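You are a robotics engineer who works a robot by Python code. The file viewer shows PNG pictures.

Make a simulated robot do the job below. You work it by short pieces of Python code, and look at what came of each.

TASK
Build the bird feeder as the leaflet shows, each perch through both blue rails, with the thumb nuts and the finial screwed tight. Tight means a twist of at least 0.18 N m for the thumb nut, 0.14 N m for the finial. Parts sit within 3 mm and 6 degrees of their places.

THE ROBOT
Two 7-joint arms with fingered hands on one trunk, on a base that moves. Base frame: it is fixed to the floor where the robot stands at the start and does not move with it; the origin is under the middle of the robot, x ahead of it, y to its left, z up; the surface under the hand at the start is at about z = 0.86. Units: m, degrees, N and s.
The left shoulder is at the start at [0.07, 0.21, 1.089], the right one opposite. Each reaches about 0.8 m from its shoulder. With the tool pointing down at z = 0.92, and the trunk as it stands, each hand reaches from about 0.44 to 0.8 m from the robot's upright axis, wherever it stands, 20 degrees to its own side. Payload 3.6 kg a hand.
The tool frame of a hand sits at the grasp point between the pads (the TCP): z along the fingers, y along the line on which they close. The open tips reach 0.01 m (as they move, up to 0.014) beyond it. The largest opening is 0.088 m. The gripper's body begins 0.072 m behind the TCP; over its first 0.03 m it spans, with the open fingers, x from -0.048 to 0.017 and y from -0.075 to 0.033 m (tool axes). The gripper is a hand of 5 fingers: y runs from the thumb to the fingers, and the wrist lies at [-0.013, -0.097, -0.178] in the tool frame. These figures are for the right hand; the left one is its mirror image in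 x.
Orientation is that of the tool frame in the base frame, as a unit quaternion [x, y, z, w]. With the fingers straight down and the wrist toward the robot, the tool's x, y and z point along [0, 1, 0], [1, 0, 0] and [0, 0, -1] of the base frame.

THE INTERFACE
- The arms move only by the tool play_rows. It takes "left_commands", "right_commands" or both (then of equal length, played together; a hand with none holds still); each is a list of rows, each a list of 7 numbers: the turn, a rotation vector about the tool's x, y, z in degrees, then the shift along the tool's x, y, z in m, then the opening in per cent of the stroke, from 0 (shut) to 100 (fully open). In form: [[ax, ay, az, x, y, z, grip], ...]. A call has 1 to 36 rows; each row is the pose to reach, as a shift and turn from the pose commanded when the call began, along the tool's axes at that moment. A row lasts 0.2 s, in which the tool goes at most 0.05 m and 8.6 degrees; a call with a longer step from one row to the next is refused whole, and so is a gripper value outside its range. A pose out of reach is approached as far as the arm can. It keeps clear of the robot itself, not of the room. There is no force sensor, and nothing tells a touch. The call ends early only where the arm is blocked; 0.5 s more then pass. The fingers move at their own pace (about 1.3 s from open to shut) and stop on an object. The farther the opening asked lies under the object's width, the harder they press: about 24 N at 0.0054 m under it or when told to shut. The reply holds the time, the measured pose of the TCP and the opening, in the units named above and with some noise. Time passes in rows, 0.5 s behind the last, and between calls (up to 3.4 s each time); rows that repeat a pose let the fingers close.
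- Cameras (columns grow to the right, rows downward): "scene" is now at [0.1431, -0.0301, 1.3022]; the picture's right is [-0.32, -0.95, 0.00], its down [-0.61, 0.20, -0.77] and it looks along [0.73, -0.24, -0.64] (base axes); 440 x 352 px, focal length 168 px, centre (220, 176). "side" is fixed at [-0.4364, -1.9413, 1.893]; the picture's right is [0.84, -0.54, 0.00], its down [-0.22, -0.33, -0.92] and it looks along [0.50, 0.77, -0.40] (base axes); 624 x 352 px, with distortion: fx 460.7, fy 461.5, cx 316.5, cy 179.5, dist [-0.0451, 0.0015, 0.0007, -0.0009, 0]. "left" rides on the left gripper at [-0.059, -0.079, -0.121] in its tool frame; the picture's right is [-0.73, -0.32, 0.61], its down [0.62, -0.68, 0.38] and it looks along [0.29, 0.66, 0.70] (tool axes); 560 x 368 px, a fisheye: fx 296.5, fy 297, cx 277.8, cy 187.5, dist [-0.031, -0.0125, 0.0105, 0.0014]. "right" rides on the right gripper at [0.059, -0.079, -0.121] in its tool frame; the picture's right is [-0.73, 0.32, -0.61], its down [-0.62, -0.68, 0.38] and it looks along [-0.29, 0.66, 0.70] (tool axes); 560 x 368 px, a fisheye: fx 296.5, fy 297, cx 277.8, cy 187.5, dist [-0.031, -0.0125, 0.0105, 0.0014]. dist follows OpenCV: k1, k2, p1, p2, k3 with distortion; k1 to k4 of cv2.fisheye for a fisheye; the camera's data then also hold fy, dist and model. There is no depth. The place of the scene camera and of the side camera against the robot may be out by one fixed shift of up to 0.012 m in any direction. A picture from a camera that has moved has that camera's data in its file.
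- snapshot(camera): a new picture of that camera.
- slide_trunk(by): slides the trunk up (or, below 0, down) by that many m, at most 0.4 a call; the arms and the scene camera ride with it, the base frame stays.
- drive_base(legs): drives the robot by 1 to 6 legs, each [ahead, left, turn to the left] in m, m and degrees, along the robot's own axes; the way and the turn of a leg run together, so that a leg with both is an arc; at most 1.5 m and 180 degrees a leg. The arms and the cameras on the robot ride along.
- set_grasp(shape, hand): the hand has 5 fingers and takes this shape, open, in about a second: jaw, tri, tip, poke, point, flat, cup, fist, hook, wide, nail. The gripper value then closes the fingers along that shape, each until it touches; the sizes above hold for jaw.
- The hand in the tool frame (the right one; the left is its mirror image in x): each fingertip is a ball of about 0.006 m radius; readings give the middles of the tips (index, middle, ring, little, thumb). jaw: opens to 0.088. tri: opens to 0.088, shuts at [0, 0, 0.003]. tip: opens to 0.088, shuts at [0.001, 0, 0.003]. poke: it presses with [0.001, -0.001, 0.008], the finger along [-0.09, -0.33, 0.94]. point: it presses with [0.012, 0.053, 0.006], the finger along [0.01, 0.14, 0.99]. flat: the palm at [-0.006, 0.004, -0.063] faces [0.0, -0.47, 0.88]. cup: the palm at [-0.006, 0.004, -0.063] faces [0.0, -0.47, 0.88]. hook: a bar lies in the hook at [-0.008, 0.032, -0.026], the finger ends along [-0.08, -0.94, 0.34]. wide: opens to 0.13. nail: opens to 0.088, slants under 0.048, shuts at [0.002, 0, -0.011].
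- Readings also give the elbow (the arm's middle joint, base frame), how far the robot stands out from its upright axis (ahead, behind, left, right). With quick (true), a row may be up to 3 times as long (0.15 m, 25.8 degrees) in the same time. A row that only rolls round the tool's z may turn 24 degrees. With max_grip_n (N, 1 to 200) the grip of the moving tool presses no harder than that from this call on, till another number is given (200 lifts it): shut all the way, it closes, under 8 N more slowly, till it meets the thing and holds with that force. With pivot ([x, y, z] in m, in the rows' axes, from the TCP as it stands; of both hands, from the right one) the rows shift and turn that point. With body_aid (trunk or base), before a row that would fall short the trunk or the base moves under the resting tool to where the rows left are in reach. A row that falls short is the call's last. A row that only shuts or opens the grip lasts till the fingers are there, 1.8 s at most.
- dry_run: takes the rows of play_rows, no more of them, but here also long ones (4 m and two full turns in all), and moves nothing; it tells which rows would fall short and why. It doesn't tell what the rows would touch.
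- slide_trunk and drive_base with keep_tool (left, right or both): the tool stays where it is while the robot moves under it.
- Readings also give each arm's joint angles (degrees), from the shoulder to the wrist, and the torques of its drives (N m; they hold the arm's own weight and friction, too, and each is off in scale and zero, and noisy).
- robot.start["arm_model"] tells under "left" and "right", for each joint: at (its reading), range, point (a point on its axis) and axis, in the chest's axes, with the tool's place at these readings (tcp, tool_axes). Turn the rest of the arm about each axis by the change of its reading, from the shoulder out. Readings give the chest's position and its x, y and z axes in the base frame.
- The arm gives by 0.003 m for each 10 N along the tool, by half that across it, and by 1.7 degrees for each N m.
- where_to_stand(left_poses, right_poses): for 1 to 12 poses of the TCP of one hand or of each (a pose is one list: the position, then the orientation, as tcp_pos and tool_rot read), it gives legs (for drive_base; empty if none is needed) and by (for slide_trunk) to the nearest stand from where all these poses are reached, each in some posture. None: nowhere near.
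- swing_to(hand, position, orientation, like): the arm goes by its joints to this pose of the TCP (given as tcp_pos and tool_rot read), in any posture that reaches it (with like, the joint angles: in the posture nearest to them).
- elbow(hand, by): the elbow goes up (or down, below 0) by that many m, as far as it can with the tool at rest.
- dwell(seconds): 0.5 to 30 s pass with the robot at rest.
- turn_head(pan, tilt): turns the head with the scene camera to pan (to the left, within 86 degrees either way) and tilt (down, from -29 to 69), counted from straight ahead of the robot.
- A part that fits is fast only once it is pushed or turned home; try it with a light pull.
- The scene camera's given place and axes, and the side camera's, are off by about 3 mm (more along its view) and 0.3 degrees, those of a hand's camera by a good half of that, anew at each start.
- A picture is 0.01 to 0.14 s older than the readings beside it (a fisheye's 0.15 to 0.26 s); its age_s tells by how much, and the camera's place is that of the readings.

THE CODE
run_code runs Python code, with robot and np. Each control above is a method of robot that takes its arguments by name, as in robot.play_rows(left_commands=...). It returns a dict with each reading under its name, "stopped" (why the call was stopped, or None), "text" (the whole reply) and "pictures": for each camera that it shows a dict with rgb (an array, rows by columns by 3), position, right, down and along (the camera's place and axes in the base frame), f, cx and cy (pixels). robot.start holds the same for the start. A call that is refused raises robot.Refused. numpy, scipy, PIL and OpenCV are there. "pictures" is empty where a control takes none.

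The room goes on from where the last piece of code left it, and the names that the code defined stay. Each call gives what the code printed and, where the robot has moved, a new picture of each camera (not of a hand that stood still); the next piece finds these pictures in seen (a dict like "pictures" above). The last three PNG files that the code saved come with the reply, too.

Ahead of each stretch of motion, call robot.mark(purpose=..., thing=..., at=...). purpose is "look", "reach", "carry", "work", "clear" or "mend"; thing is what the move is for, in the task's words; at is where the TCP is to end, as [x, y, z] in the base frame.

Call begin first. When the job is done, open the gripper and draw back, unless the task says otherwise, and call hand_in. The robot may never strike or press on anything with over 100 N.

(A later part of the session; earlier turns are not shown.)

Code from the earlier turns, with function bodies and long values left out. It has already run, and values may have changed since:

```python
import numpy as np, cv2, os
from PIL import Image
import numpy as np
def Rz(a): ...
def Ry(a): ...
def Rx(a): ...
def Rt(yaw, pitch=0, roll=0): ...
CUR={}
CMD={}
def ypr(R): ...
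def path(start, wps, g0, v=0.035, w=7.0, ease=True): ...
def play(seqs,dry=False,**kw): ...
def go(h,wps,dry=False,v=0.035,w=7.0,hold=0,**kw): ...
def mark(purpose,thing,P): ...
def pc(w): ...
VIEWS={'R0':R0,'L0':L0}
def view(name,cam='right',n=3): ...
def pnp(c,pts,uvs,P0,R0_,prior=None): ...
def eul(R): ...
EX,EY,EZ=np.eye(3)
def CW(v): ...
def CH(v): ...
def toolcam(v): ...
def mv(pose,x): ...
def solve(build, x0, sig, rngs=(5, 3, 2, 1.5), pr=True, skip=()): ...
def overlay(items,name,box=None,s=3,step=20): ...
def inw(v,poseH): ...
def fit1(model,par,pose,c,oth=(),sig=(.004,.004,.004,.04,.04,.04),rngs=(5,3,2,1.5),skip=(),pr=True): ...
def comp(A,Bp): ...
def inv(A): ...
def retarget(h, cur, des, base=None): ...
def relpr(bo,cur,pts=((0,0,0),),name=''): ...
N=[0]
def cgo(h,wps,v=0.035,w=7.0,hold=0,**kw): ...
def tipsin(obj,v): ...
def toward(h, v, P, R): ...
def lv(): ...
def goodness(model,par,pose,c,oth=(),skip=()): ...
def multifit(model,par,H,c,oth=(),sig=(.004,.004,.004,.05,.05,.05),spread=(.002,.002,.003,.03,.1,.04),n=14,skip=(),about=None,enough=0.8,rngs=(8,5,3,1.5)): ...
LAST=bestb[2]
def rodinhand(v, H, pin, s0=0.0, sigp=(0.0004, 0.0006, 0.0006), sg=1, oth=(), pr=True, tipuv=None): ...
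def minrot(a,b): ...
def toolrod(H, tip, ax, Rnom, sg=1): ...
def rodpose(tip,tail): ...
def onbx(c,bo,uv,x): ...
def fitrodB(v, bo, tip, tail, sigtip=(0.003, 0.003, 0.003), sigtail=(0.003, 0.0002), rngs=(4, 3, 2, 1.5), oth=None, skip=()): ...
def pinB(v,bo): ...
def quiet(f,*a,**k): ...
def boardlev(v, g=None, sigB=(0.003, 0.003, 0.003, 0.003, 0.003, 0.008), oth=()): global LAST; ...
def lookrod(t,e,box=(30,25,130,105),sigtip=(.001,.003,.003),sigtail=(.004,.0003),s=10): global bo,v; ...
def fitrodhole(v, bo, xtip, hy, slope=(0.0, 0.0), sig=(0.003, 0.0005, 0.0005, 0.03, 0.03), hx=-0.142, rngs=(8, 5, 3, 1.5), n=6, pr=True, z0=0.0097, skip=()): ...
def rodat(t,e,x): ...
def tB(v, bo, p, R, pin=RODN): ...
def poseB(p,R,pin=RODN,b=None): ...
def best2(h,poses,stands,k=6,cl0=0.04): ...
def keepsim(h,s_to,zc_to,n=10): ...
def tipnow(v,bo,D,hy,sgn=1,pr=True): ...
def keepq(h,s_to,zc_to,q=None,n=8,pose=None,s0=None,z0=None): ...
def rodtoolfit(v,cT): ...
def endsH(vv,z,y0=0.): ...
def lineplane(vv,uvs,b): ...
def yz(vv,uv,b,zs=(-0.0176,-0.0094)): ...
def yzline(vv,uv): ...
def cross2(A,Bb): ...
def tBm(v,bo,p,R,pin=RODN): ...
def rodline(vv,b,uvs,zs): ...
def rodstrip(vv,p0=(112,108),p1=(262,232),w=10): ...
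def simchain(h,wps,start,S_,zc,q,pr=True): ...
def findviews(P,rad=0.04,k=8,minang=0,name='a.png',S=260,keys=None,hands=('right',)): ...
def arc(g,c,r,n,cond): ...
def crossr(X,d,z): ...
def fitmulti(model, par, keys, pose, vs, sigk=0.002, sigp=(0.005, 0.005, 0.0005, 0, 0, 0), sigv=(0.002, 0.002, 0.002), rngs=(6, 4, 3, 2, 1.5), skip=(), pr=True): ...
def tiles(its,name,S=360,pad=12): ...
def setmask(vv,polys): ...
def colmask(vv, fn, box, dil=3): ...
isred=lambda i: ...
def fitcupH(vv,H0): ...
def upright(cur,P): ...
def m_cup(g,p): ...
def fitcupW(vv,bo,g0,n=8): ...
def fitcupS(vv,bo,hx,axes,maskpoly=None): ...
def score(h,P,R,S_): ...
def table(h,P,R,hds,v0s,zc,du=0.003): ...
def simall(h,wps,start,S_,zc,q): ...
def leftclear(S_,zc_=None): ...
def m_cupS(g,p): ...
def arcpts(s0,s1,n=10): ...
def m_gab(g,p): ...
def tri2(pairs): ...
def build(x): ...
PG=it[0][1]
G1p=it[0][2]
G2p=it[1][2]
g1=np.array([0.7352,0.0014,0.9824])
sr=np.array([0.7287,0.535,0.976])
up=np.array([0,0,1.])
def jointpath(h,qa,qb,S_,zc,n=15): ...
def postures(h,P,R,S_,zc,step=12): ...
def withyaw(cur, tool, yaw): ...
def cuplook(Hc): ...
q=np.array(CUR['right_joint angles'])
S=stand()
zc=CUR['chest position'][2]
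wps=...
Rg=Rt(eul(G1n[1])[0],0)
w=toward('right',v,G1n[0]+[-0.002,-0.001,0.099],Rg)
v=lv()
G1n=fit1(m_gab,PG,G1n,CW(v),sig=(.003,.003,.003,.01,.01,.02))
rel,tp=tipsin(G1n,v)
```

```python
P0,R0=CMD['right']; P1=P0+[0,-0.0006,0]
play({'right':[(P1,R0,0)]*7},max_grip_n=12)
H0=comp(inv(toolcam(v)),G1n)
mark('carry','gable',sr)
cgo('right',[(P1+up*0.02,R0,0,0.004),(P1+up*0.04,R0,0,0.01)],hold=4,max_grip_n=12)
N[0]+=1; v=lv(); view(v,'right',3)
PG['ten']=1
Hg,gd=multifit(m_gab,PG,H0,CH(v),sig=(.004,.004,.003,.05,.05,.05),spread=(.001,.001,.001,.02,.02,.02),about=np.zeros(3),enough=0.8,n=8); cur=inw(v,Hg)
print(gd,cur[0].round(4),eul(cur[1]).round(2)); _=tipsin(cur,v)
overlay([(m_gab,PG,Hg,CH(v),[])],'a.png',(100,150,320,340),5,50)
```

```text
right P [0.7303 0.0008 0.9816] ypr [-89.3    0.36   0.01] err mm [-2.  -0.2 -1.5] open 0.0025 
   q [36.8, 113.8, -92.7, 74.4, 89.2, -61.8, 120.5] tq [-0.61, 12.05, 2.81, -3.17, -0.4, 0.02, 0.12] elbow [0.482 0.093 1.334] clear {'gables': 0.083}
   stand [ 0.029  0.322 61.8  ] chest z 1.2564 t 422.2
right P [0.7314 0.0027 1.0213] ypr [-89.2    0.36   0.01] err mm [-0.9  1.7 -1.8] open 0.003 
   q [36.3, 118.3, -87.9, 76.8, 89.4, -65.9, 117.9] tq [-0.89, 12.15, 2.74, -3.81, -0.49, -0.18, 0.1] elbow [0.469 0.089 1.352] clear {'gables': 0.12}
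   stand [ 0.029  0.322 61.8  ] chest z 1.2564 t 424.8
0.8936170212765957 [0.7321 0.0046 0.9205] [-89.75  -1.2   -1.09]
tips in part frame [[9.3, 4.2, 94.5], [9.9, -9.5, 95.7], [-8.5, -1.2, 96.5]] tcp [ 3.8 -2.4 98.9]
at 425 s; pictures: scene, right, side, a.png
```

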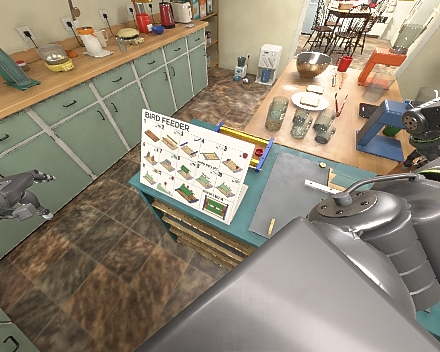

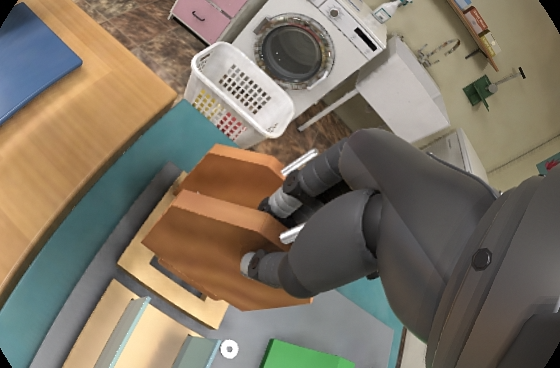

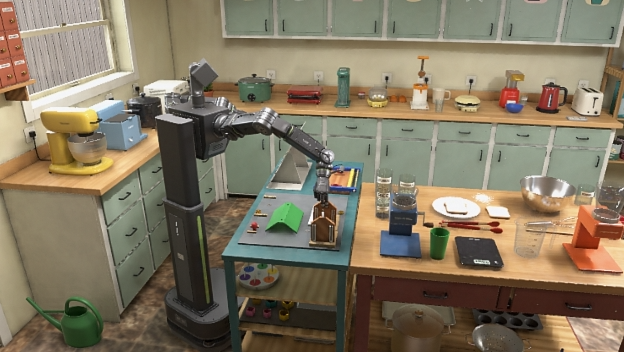

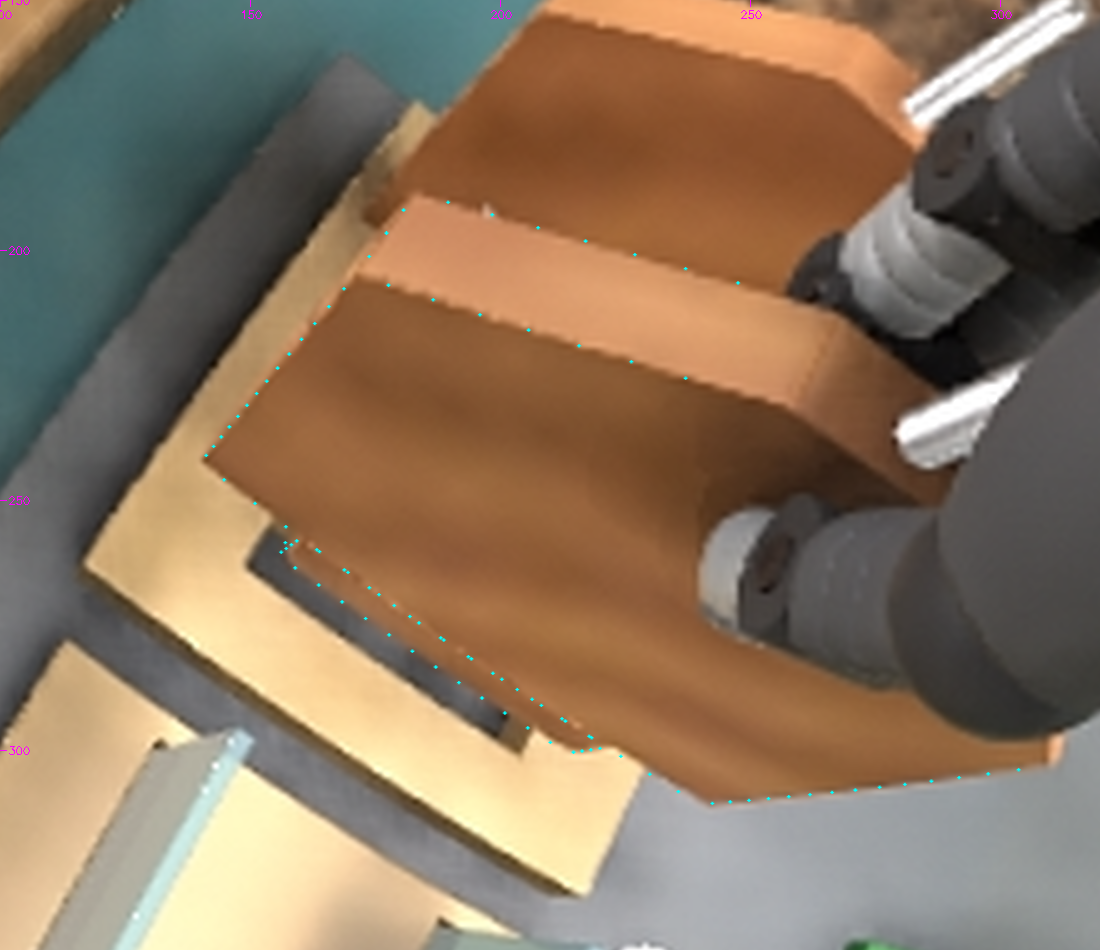

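```python
isbrown=lambda i:(i[...,0]>i[...,1]*1.3)&(i[...,0]>i[...,2]*1.8)&(i[...,0]>60)
def m_gab(g,p):
    t,w,hs,h,f=p['t'],p['w'],p['hs'],p['h'],p['f']; tl,td=p['tl'],p['td']
    if p.get('ten',0): V_=[(-w,0),(-tl,0),(-tl,-td),(tl,-td),(tl,0),(w,0),(w,hs),(f,h),(-f,h),(-w,hs)]; ns=[5,4,14,4,5,14,8,4,8,14]; tg=['bottom','tenon','tenon','tenon','bottom']+['body']*5
    else: V_=[(-w,0),(w,0),(w,hs),(f,h),(-f,h),(-w,hs)]; ns=[16,14,8,4,8,14]; tg=['bottom']+['body']*5
    n=len(V_); nn=[]
    for i in range(n):
        a=np.array(V_[i]);b=np.array(V_[(i+1)%n]); d=(b-a)/np.linalg.norm(b-a); nn.append(np.array([0,d[1],-d[0]]))
    for i in range(n):
        a=V_[i];b=V_[(i+1)%n]; g.cur=tg[i]
        for sx in(-1,1): g.line((sx*t,*a),(sx*t,*b),ns[i],[sx*EX,nn[i]])
        g.line((-t,*a),(t,*a),3,[nn[i],nn[i-1]])
    g.cur='stud'; g.sil((0,0,h+0.001),(0,0,p['ht']-0.001),p['r'],6); g.circle((0,0,p['ht']),p['r'],n=8,face=1)
    g.occ.append((np.array([-t,-w,0]),np.array([t,w,hs]))); g.occ.append((np.array([-t,-f,hs-0.002]),np.array([t,f,h])))
    for k in (1,2,3): g.occ.append((np.array([-t,-(w+(f-w)*k/4),hs-0.002]),np.array([t,(w+(f-w)*k/4),hs+(h-hs)*k/4])))
    if p.get('ten',0): g.occ.append((np.array([-t,-tl,-td]),np.array([t,tl,0.002])))
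    if p.get('grv',0):
        g.cur='groove'
        for sy in(-1,1):
            for o in(-1,1):
                y0=sy*p['gy']+o*p['gw']; y1=y0+o*p['gt']
                g.box([t,min(y0,y1),0.0],[t+p['gd'],max(y0,y1),p['hg']],(2,2,8),bottom=False)
PG['td']=0.013
colmask(v,isbrown,(120,170,320,330))
keys=['td','tl','w','hs','h','f']
def build(x):
    par=dict(PG); par.update({k:PG[k]+x[6+i] for i,k in enumerate(keys)}); return [(m_gab,par,mv(Hg,x[:6]),CH(v),[])]
x,sd=solve(build,np.zeros(12),[.002,.002,.002,.02,.02,.02,.003,.001,.0005,.0005,.0005,.0005],(2,1.5,1.5)); it=build(x); print({k:round(it[0][1][k]*1000,1) for k in keys},(sd[6:]*1000).round(1))
overlay(it,'a.png',(130,170,320,320),6,50)
cur=inw(v,it[0][2]); print(cur[0].round(4),eul(cur[1]).round(2)); _=tipsin(cur,v)
P0,R0=CMD['right']; q=np.array(CUR['right_joint angles'])
wps=[(np.array([P0[0],P0[1]+0.008,1.075]),R0,0,0.02),(np.array([0.735,0.06,1.08]),Rt(-75,0),0),(np.array([0.73,0.24,1.075]),Rt(-5,0),0),(np.array([0.729,0.42,1.05]),Rt(70,0),0),(sr+up*0.05,Rt(89.5,0),0,0.02)]
simchain('right',wps+[(sr,Rt(89.5,0),0)],CMD['right'],S,zc,q); r=go('right',wps,dry=True)
```

```text
fit n/med px: [(91, 0.18)]
{'td': np.float64(15.8), 'tl': np.float64(30.3), 'w': np.float64(49.9), 'hs': np.float64(85.5), 'h': np.float64(116.0), 'f': np.float64(13.3)} [0.8 0.3 0.3 0.4 0.4 0.3]
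[0.7316 0.0042 0.9202] [-89.41  -1.12  -0.96]
tips in part frame [[8.8, 4.9, 94.8], [9.3, -8.9, 96.1], [-9.0, -0.4, 96.8]] tcp [ 3.3 -1.7 99.2]
     [0.732 0.009 1.075] [-89.   0.   0.] [ 35. 122. -80.  77.  90. -73. 114.] [8, 0.138, 'gables', 0.0]
     [0.735 0.06  1.08 ] [-75.   0.   0.] [ 34. 125. -75.  88.  84. -69. 112.] [10, 0.183, 'gables', 0.0]
     [0.73  0.24  1.075] [-5.  0.  0.] [ 38. 127. -70. 110.  68. -41.  79.] [15, 0.204, 'gables', 0.0]
     [0.729 0.42  1.05 ] [70.  0.  0.] [ 48. 102. -62.  90. 115. -42. -28.] [21, 0.158, 'leaf', 0.0002]
     [0.729 0.535 1.026] [90.  0.  0.] [ 54.  76. -54.  71. 107. -59. -43.] [22, 0.14, 'leaf', 0.0]
     [0.729 0.535 0.976] [90.  0.  0.] [ 49.  74. -56.  68. 109. -53. -47.] [25, 0.14, 'leaf', 0.0]
every row is in reach
right fingertips at the last pose, as now bent (base frame): [[0.9, -0.071, 1.021], [0.91, -0.08, 1.022], [0.914, -0.097, 1.08], [0.921, -0.104, 1.084], [0.892, -0.089, 1.022]]
at 425 s; pictures: scene, side, a.png
```

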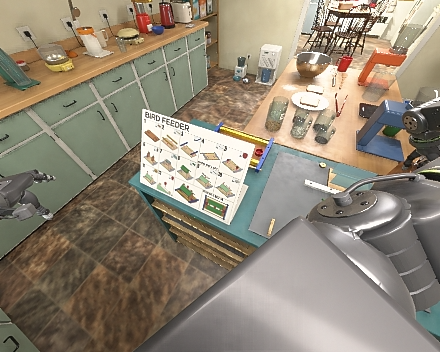

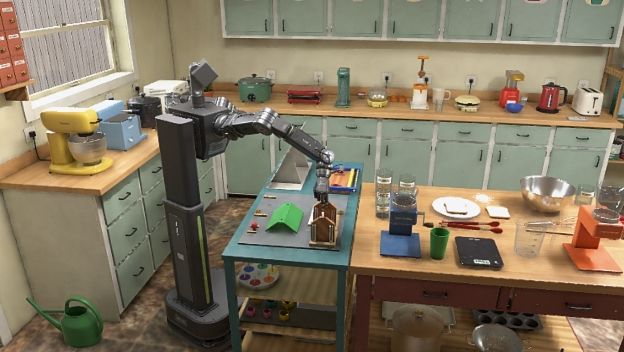

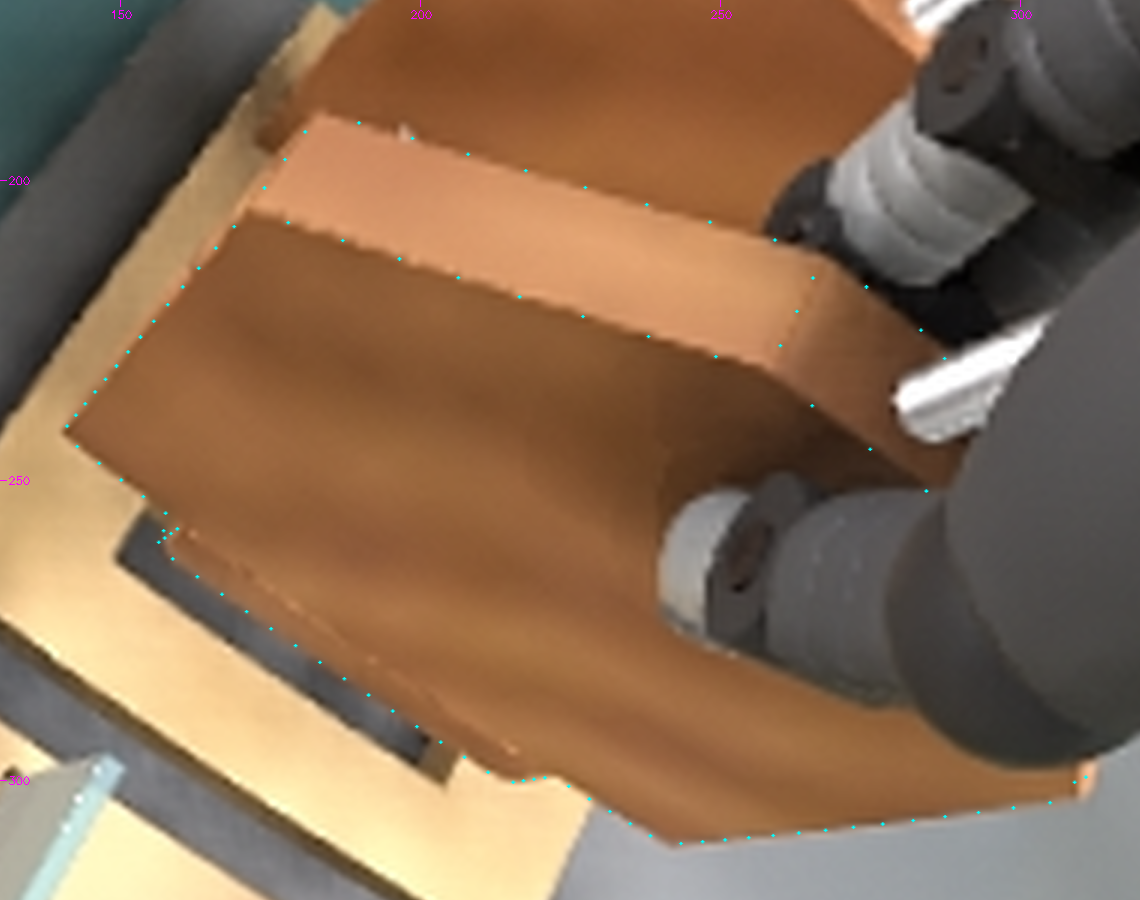

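```python
PG=dict(it[0][1]); PG.update(td=0.0155,tl=0.030,w=0.05); Hg=it[0][2]
cgo('right',wps,v=0.025,w=5,hold=5,max_grip_n=12)
def gablook(Hg,box=(60,120,340,350),s=4,tries=8):
    N[0]+=1; v=lv(); view(v,'right',4)
    c=VIEWS[v]; m=np.zeros((368,560),np.uint8)
    cv2.fillPoly(m,[np.array([(236,268),(240,253),(256,247),(276,249),(283,242),(275,238),(276,222),(262,213),(255,205),(262,195),(300,150),(345,122),(560,120),(560,368),(330,368),(312,301),(290,299),(274,289),(250,282)],np.int32)],1); c['mask']=np.maximum(m,(np.hypot(*(np.mgrid[:368,:560]-np.array([187,278])[:,None,None]))>310).astype(np.uint8))
    H,gd=multifit(m_gab,PG,Hg,CH(v),sig=(.003,.003,.003,.03,.03,.03),spread=(.0005,.0005,.001,.015,.015,.015),about=np.zeros(3),enough=0.88,n=tries,rngs=(5,3,2,1.5)); cur=inw(v,H)
    print(v,'in hand',(H[0]*1000).round(1),'good %.2f'%gd)
    bo=boardlev(v,oth=[(m_gab,PG,cur)]); rel=relpr(bo,cur,[(0,-0.03,-PG['td']),(0,0.03,-PG['td'])])
    im=overlay(LAST+[(m_gab,PG,H,CH(v),[])],None,box,s,50); Image.fromarray((255*(im/255.)**0.8).astype(np.uint8)).save('a.png')
    return v,H,cur,bo,rel
v,Hg,cur,bo,rel=gablook(Hg,(0,40,420,368),3)
```

```text
right P [0.7297 0.5353 1.0259] ypr [89.57  0.07  0.15] err mm [ 1.   0.3 -0.1] open 0.0024 
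   q [53.4, 78.1, -54.1, 72.9, 107.4, -58.4, -42.3] tq [9.53, 7.26, 5.96, 0.51, 0.4, 0.3, 0.09] elbow [0.549 0.214 1.221] clear {}
   stand [ 0.029  0.322 61.8  ] chest z 1.256 t 435.5
v116 in hand [-0.1 -1.8 98.7] good 0.70
   board [0.7289 0.6098 0.8756] [89.17 -0.08 -0.13] good 0.96 n 459
 rel mm [[-72.67, -32.52, 34.52], [-77.04, 27.32, 34.28]] ypr [ 4.19 -1.61 -0.24]
at 436 s; pictures: scene, right, side, a.png
```

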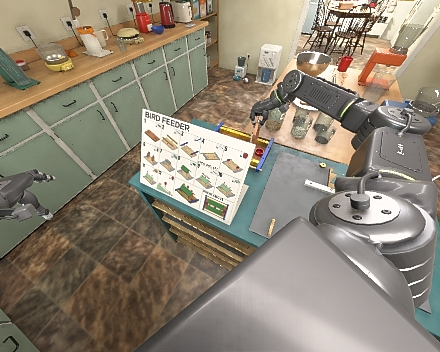

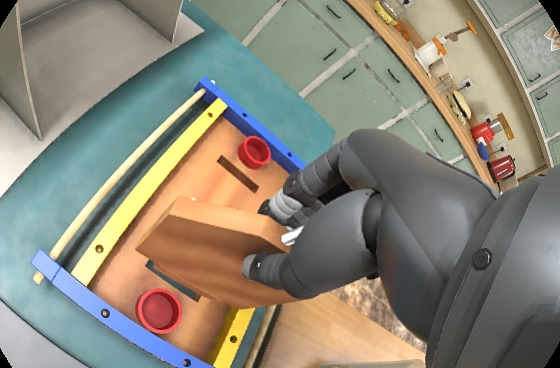

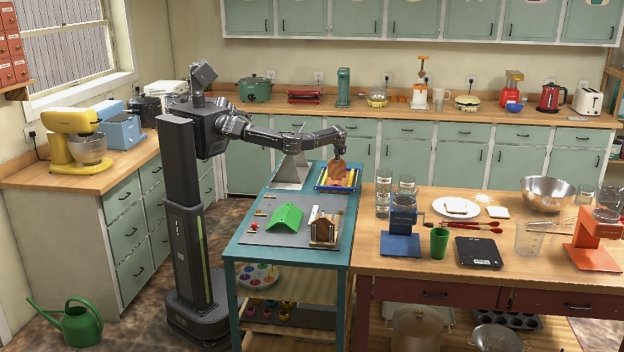

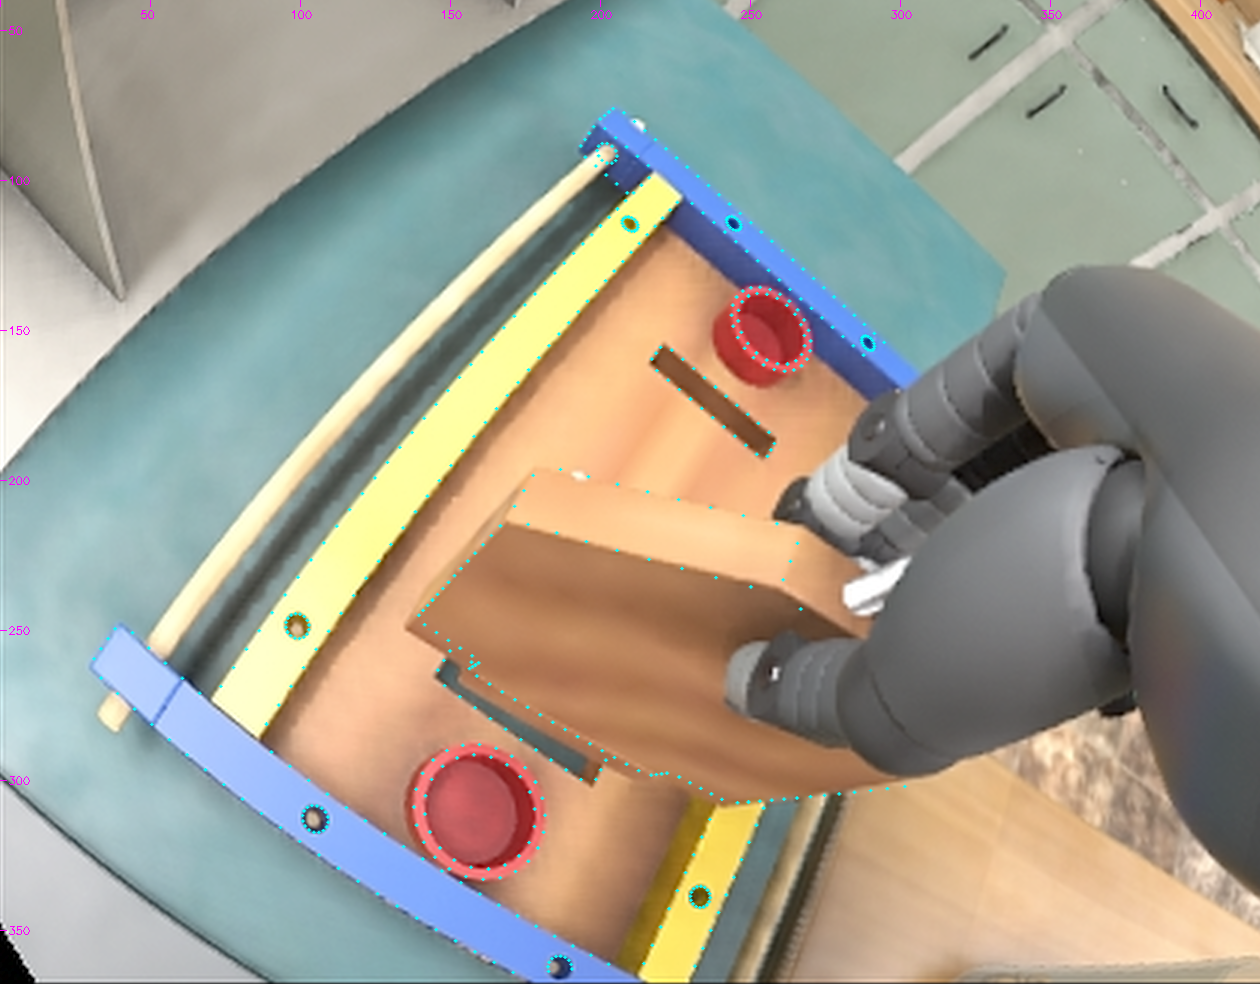

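```python
def gabfit(v,Hg,corners=None,tries=8):
    if corners is not None:
        pts=[(-0.006,0.05,0),(-0.006,0.05,PG['hs']),(-0.006,PG['f'],PG['h']),(-0.006,-0.05,0)]
        P_,R_,e=pnp(CH(v),pts,corners,Hg[0],Hg[1],prior=np.array([.005,.005,.003,.1,.1,.1])); Hg=(P_,R_); print(e.round(1).tolist())
    H,gd=multifit(m_gab,PG,Hg,CH(v),sig=(.003,.003,.003,.03,.03,.03),spread=(.0005,.0005,.001,.01,.01,.01),about=np.zeros(3),enough=0.9,n=tries,rngs=(3,2,1.5,1.5)); cur=inw(v,H)
    print(v,'in hand',(H[0]*1000).round(1),'good %.2f'%gd); _=tipsin(cur,v); return H,cur
Hg,cur=gabfit(v,Hg,[(135,249),(167.5,214),(261,235.5),(241,308)])
rel=relpr(bo,cur,[(0,-0.03,-PG['td']),(0,0.03,-PG['td'])])
overlay([(m_gab,PG,Hg,CH(v),[])],'a.png',(125,180,320,320),6,50)
```

```text
[[-0.3, 0.3], [0.5, -0.4], [-0.3, 0.3], [0.3, -0.2]]
v116 in hand [ 1.2 -5.1 99.8] good 0.90
tips in part frame [[8.8, 5.0, 96.2], [10.2, -8.9, 96.3], [-9.1, -0.2, 95.8]] tcp [ 3.5 -1.1 99.9]
 rel mm [[-75.91, -30.92, 32.91], [-81.7, 28.8, 33.66]] ypr [5.54 0.82 0.72]
at 436 s; pictures: a.png
```

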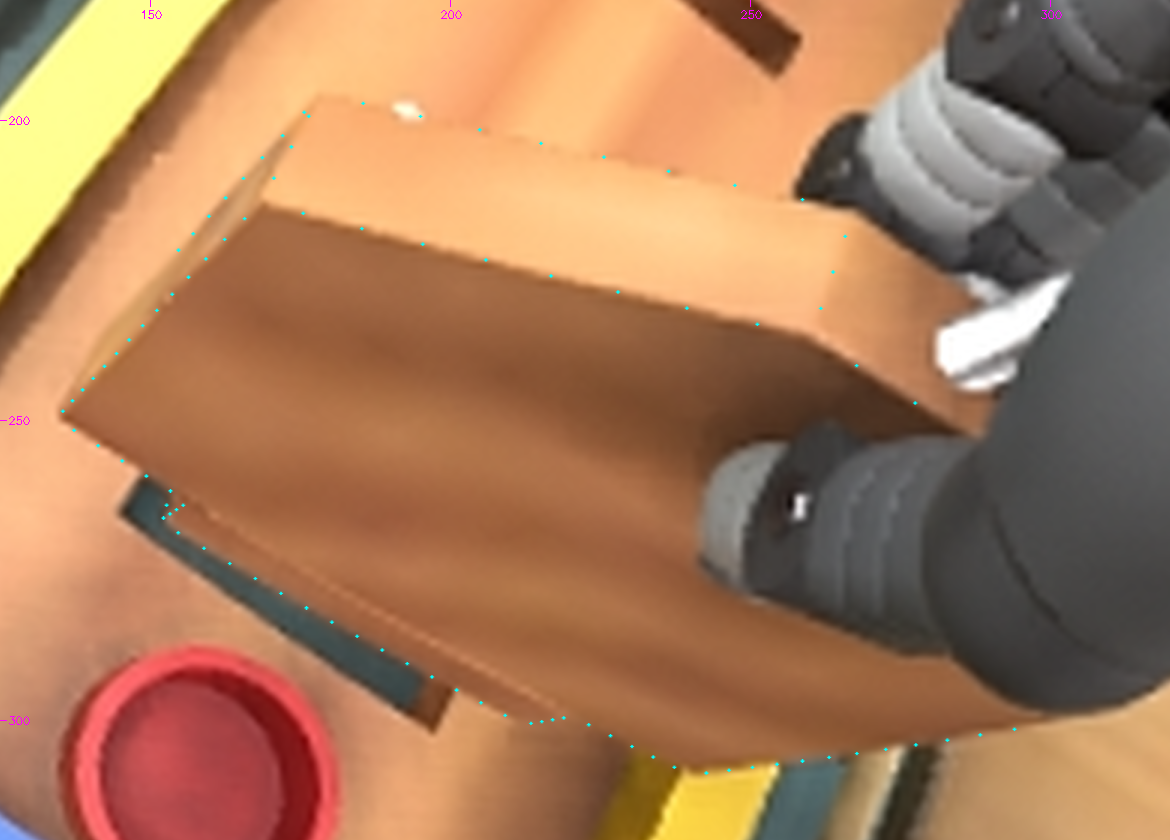

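```python
TP=[(0,-0.03,-PG['td']),(0,0.03,-PG['td'])]
def gabdes(bo,x,y,z,yaw=0,tilt=0):
    # tenon's bottom centre at (x,y,z) of the board
    R=Rz(yaw)@Rx(tilt); return comp(bo,(np.array([x,y,z])+R@[0,0,PG['td']],R))
w=retarget('right',cur,gabdes(bo,-0.075,0,0.004,0,0.0))
print(((w[0]-CMD['right'][0])*1000).round(1),ypr(w[1]).round(1))
P0,R0=CMD['right']
go('right',[(w[0]+up*0.012,w[1],0,0.008),(w[0],w[1],0,0.005)],w=2,hold=5,max_grip_n=12)
v,Hg,cur,bo,rel=gablook(Hg,(110,200,260,330),7)
```

```text
[ -2.    2.2 -29.2] [84.   0.9 -0.6]
right P [0.7285 0.5373 0.9958] ypr [84.02  1.04 -0.67] err mm [ 1.8  0.1 -1. ] open 0.0028 
   q [48.9, 79.2, -55.8, 76.2, 105.6, -49.0, -36.4] tq [9.5, 8.37, 5.74, 0.47, 0.32, 0.43, 0.22] elbow [0.548 0.207 1.215] clear {}
   stand [ 0.029  0.322 61.8  ] chest z 1.256 t 438.2
v117 in hand [ 3.9 -4.9 99. ] good 0.92
   board [0.7273 0.6104 0.8771] [89.21 -0.12 -0.19] good 0.96 n 444
 rel mm [[-74.34, -28.19, 3.37], [-75.14, 31.79, 4.41]] ypr [ 0.75 -0.42  0.99]
at 438 s; pictures: scene, right, side, a.png
```

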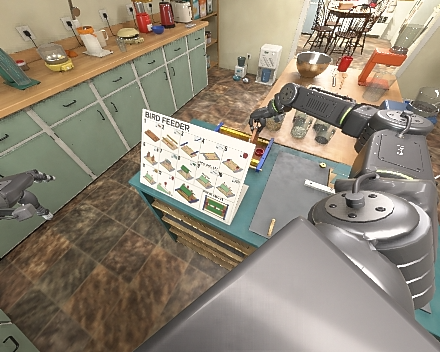

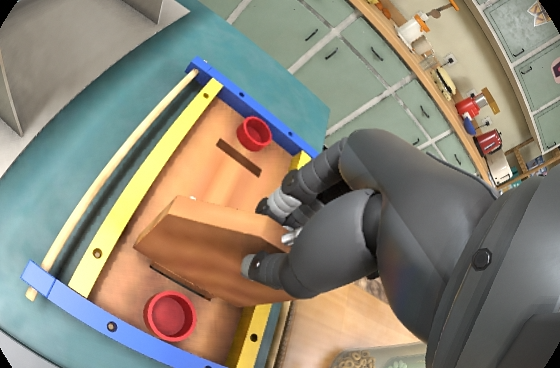

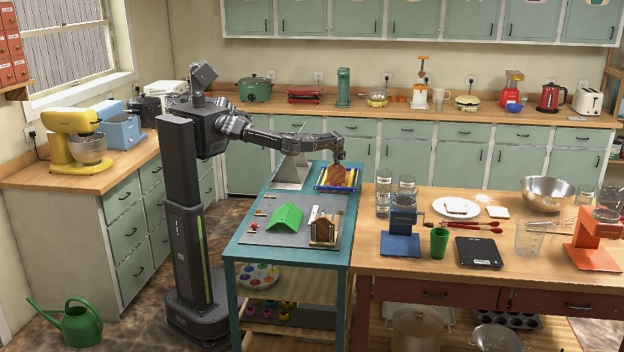

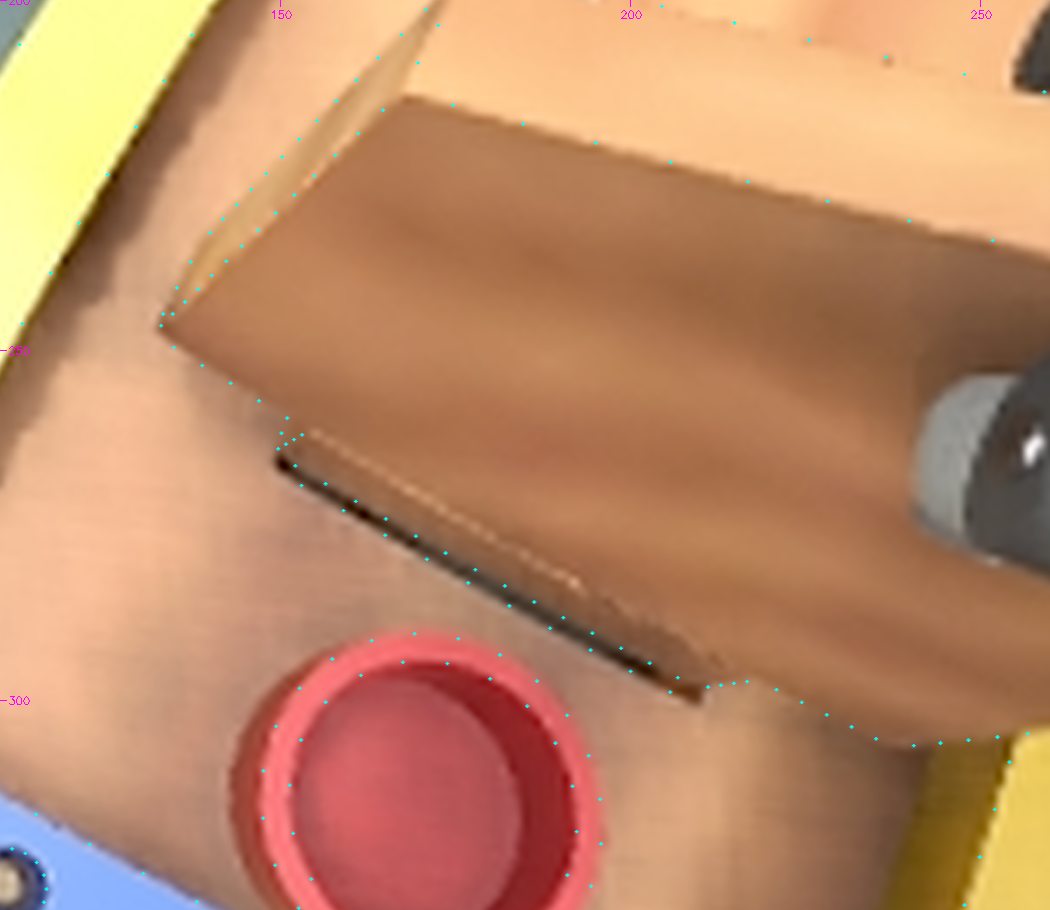

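```python
w=retarget('right',cur,gabdes(bo,-0.075,0.0002,0.0015,0,1.0))
go('right',[(w[0],w[1],0,0.002)],w=2,hold=5,max_grip_n=12)
v,Hg,cur,bo,rel=gablook(Hg,(130,230,240,320),9)
```

```text
right P [0.7303 0.5386 0.994 ] ypr [83.4   0.63 -0.85] err mm [ 2.   0.9 -0.4] open 0.0028 
   q [49.3, 78.5, -55.9, 75.7, 104.2, -49.2, -35.2] tq [9.02, 8.18, 5.97, 0.66, 0.26, 0.42, 0.13] elbow [0.542 0.21  1.215] clear {}
   stand [ 0.029  0.322 61.8  ] chest z 1.256 t 439.7
v118 in hand [ 4.  -4.9 99. ] good 0.96
   board [0.7294 0.6107 0.8753] [89.18 -0.06 -0.17] good 0.97 n 447
 rel mm [[-73.61, -29.9, 0.98], [-73.77, 30.09, 1.93]] ypr [ 0.16 -0.02  0.9 ]
at 440 s; pictures: scene, side, a.png
```

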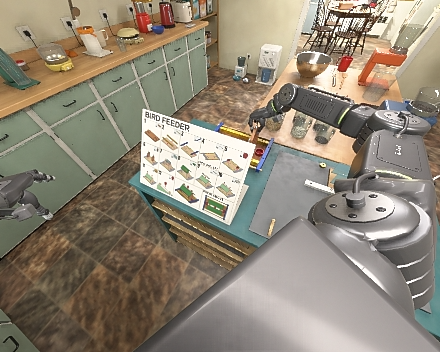

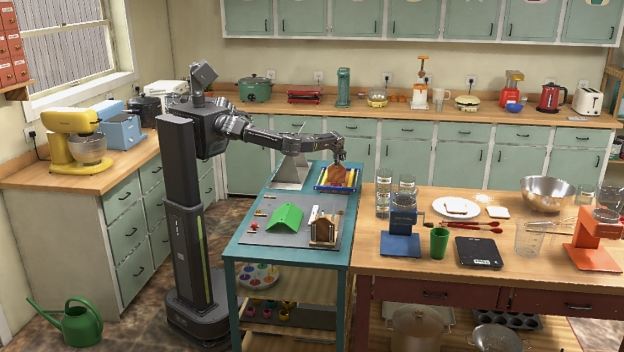

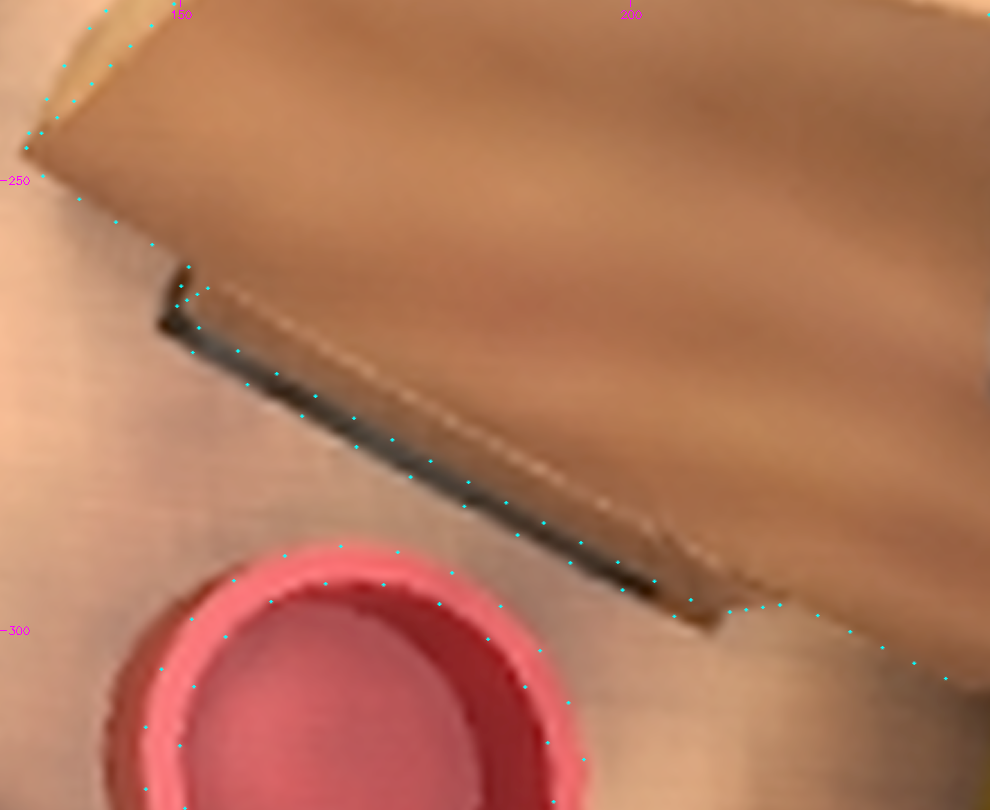

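```python
P0,R0=CMD['right']
d1=bo[1]@np.array([-0.0018,0.0,0.0]); d2=d1+[0,0,-0.0045]
s=[(P0+d1,R0,0)]*3+path((P0+d1,R0),[(P0+d2,R0,0,0.0012)],0)
play({'right':s+[s[-1]]*4},max_grip_n=12)
v,Hg,cur,bo,rel=gablook(Hg,(130,230,240,320),9)
```

```text
right P [0.7281 0.5373 0.9904] ypr [83.3   0.58 -0.74] err mm [-0.2  1.4  0.5] open 0.0024 
   q [48.7, 78.7, -55.9, 75.7, 104.7, -48.7, -35.5] tq [7.47, 7.78, 4.52, -0.31, -0.18, 0.23, 0.05] elbow [0.545 0.208 1.216] clear {}
   stand [ 0.029  0.322 61.8  ] chest z 1.2571 t 442.4
v119 in hand [ 3.8 -5.3 98.2] good 0.91
   board [0.7271 0.6099 0.8757] [89.2  -0.09 -0.15] good 0.97 n 438
 rel mm [[-77.04, -29.2, -0.17], [-75.11, 30.77, 0.28]] ypr [-1.84  0.23  0.43]
at 442 s; pictures: scene, side, a.png
```

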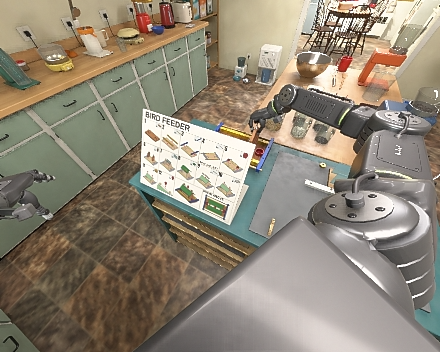

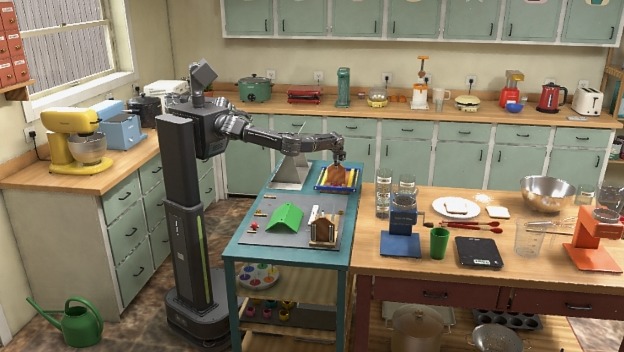

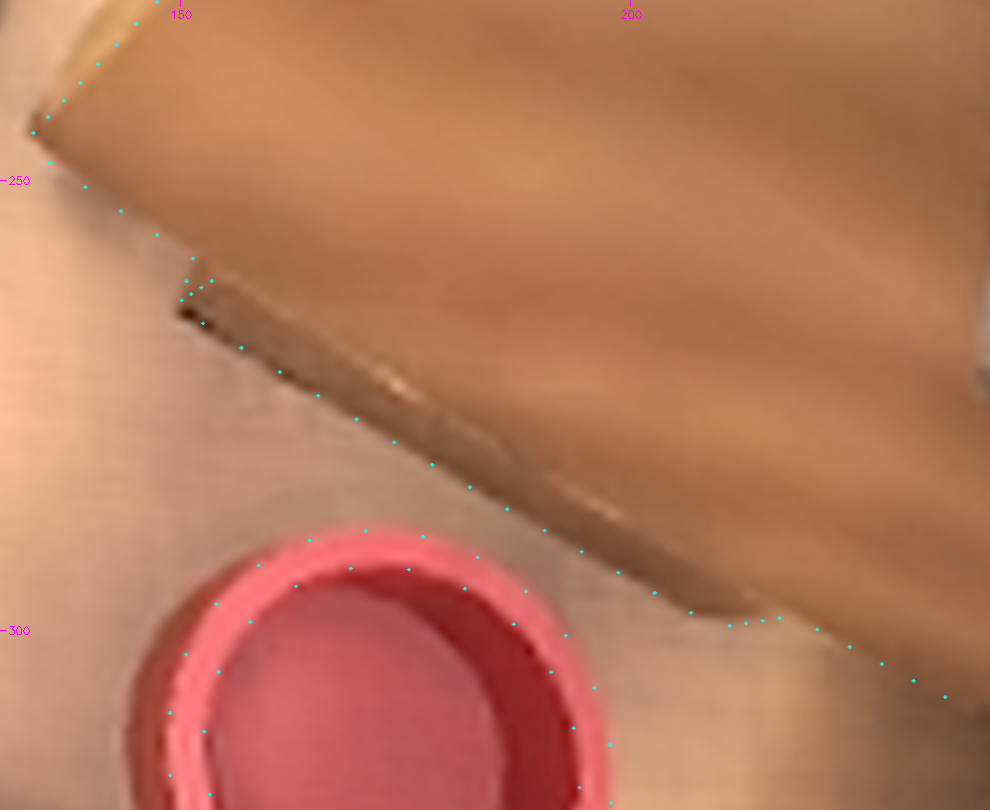

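```python
def gabcorner(bo,x,y,z,yaw,tilt,sy=-1,lean=0):
    R=Rz(yaw)@Rx(tilt)@Ry(lean); return comp(bo,(np.array([x,y,z])-R@[0,sy*0.03,-PG['td']],R))
P0,R0=CMD['right']
base=(P0+[0,0,0.0012],R0)   # the arm's give under the light push
w=retarget('right',cur,gabcorner(bo,-0.075,-0.0280,0.0015,0,4.0),base=base)
go('right',[(P0+up*0.004,R0,0,0.002),(w[0]+up*0.001,w[1],0,0.002),(w[0],w[1],0)],w=1.5,hold=5,max_grip_n=12)
v,Hg,cur,bo,rel=gablook(Hg,(130,230,240,320),9)
```

```text
right P [0.7359 0.5378 0.9941] ypr [84.87  0.65  3.14] err mm [ 1.7  1.3 -0.1] open 0.0023 
   q [50.0, 75.9, -54.2, 69.0, 109.2, -54.8, -41.3] tq [9.6, 8.09, 6.18, 0.43, 0.46, 0.39, 0.13] elbow [0.549 0.223 1.206] clear {}
   stand [ 0.029  0.322 61.8  ] chest z 1.2553 t 444.9
v120 in hand [ 3.2 -3.8 99.2] good 0.89
   board [0.7283 0.6082 0.8769] [89.23 -0.02 -0.18] good 0.93 n 440
 rel mm [[-73.46, -28.46, 0.07], [-73.61, 31.38, 4.35]] ypr [ 0.08 -0.88  4.09]
at 445 s; pictures: scene, right, side, a.png
```

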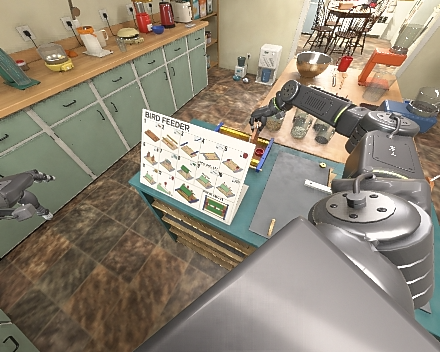

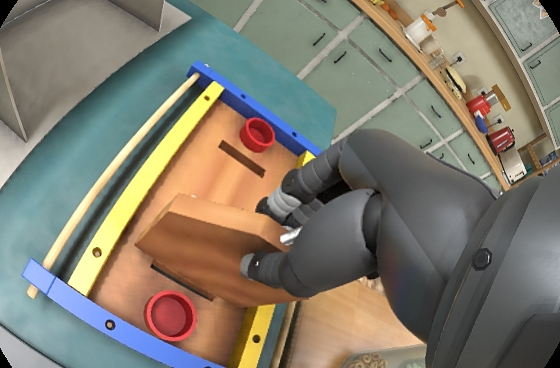

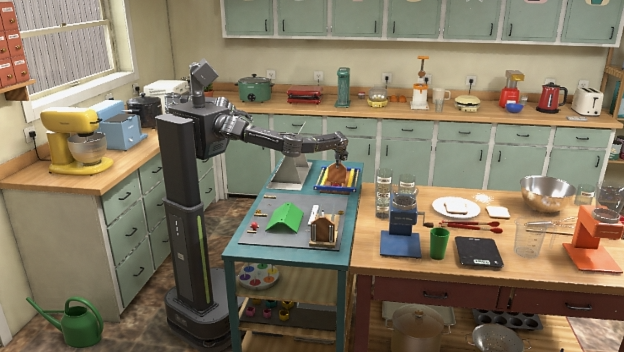

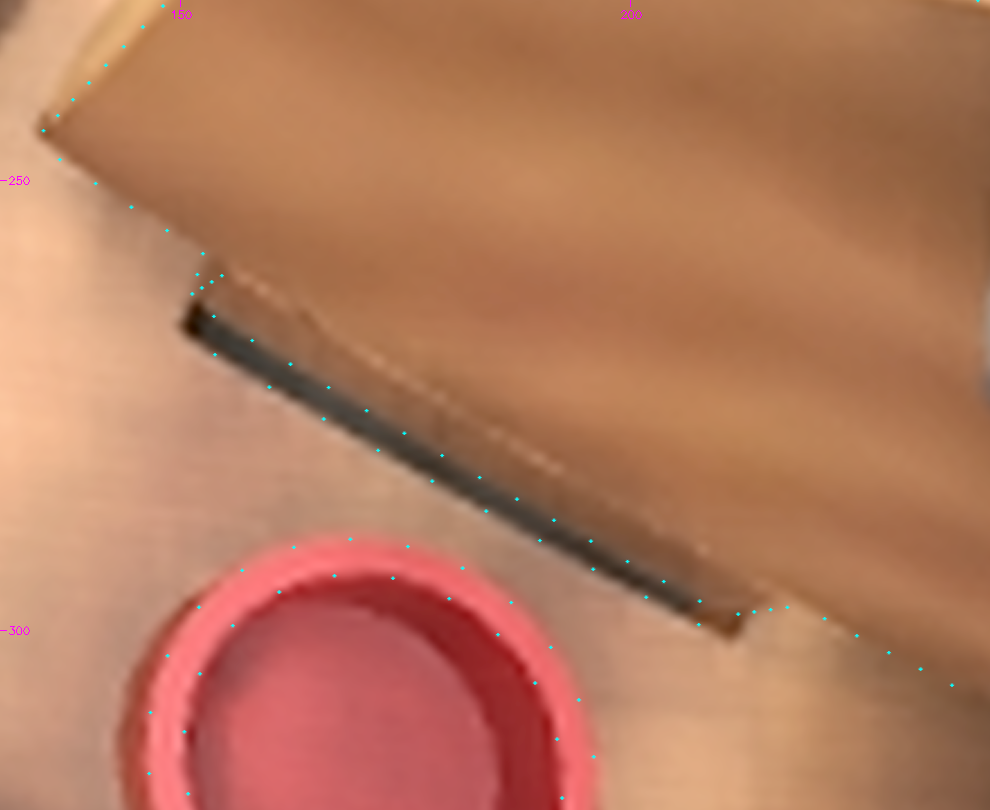

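```python
P0,R0=CMD['right']
d1=bo[1]@np.array([-0.0013,0.0004,0.0006])
play({'right':[(P0+d1,R0,0)]*4},max_grip_n=12)
v,Hg,cur,bo,rel=gablook(Hg,(130,230,240,320),9)
```

```text
right P [0.7361 0.5362 0.9926] ypr [84.87  0.65  3.14] err mm [ 2.3  1.  -2.2] open 0.0023 
   q [49.8, 76.1, -54.1, 69.1, 109.4, -54.7, -41.5] tq [9.67, 8.25, 5.96, 0.46, 0.39, 0.36, 0.18] elbow [0.549 0.223 1.206] clear {}
   stand [ 0.029  0.322 61.8  ] chest z 1.2553 t 445.8
v121 in hand [ 3.5 -5.1 98.8] good 0.82
   board [0.729  0.6101 0.8758] [89.26 -0.04 -0.21] good 0.94 n 435
 rel mm [[-75.93, -28.13, 0.1], [-76.88, 31.71, 4.49]] ypr [ 0.89 -0.24  4.19]
at 446 s; pictures: scene, side, a.png
```

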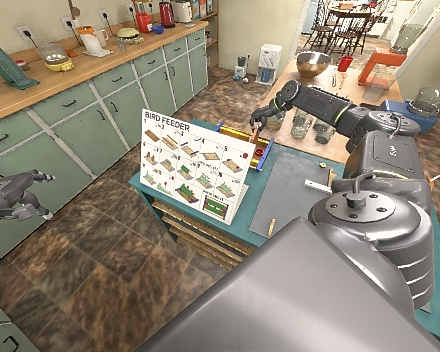

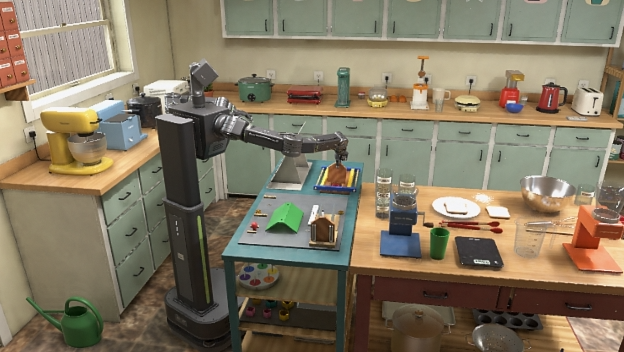

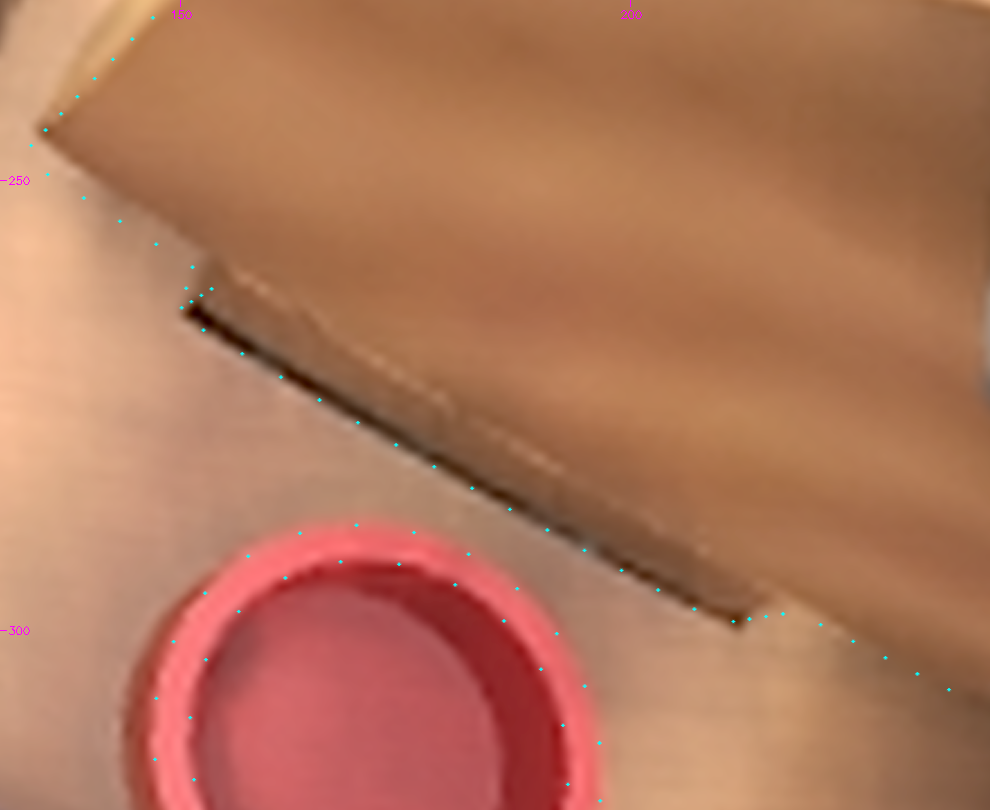

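```python
H120=quiet(gabfit,'v120',Hg)[0]; cur=inw(v,H120); relpr(bo,cur,TP)
P0,R0=CMD['right']
go('right',[(P0+[0,0,-0.0032],R0,0,0.0012)],hold=4,max_grip_n=12)
v,Hg,cur,bo,rel=gablook(H120,(130,230,240,320),9); relpr(bo,inw(v,H120),TP)
```

```text
rel mm [[-74.87, -28.55, -0.27], [-75.04, 31.29, 4.01]] ypr [ 0.1  -0.88  4.09]
right P [0.735  0.5349 0.9904] ypr [84.98  0.65  3.15] err mm [ 1.1 -0.3 -1.2] open 0.0023 
   q [49.4, 76.0, -54.1, 68.9, 109.6, -54.3, -41.8] tq [9.52, 8.7, 5.9, 0.59, 0.35, 0.38, 0.13] elbow [0.548 0.221 1.207] clear {}
   stand [ 0.029  0.322 61.8  ] chest z 1.2553 t 447.7
v122 in hand [ 2.1 -3.7 99.3] good 0.90
   board [0.7289 0.6098 0.8769] [89.16 -0.01 -0.18] good 0.94 n 432
 rel mm [[-75.16, -29.75, -3.42], [-75.3, 30.11, 0.67]] ypr [ 0.08 -0.89  3.91]
 rel mm [[-75.24, -28.6, -3.36], [-75.42, 31.25, 0.95]] ypr [ 0.11 -0.88  4.12]
at 448 s; pictures: scene, side, a.png
```

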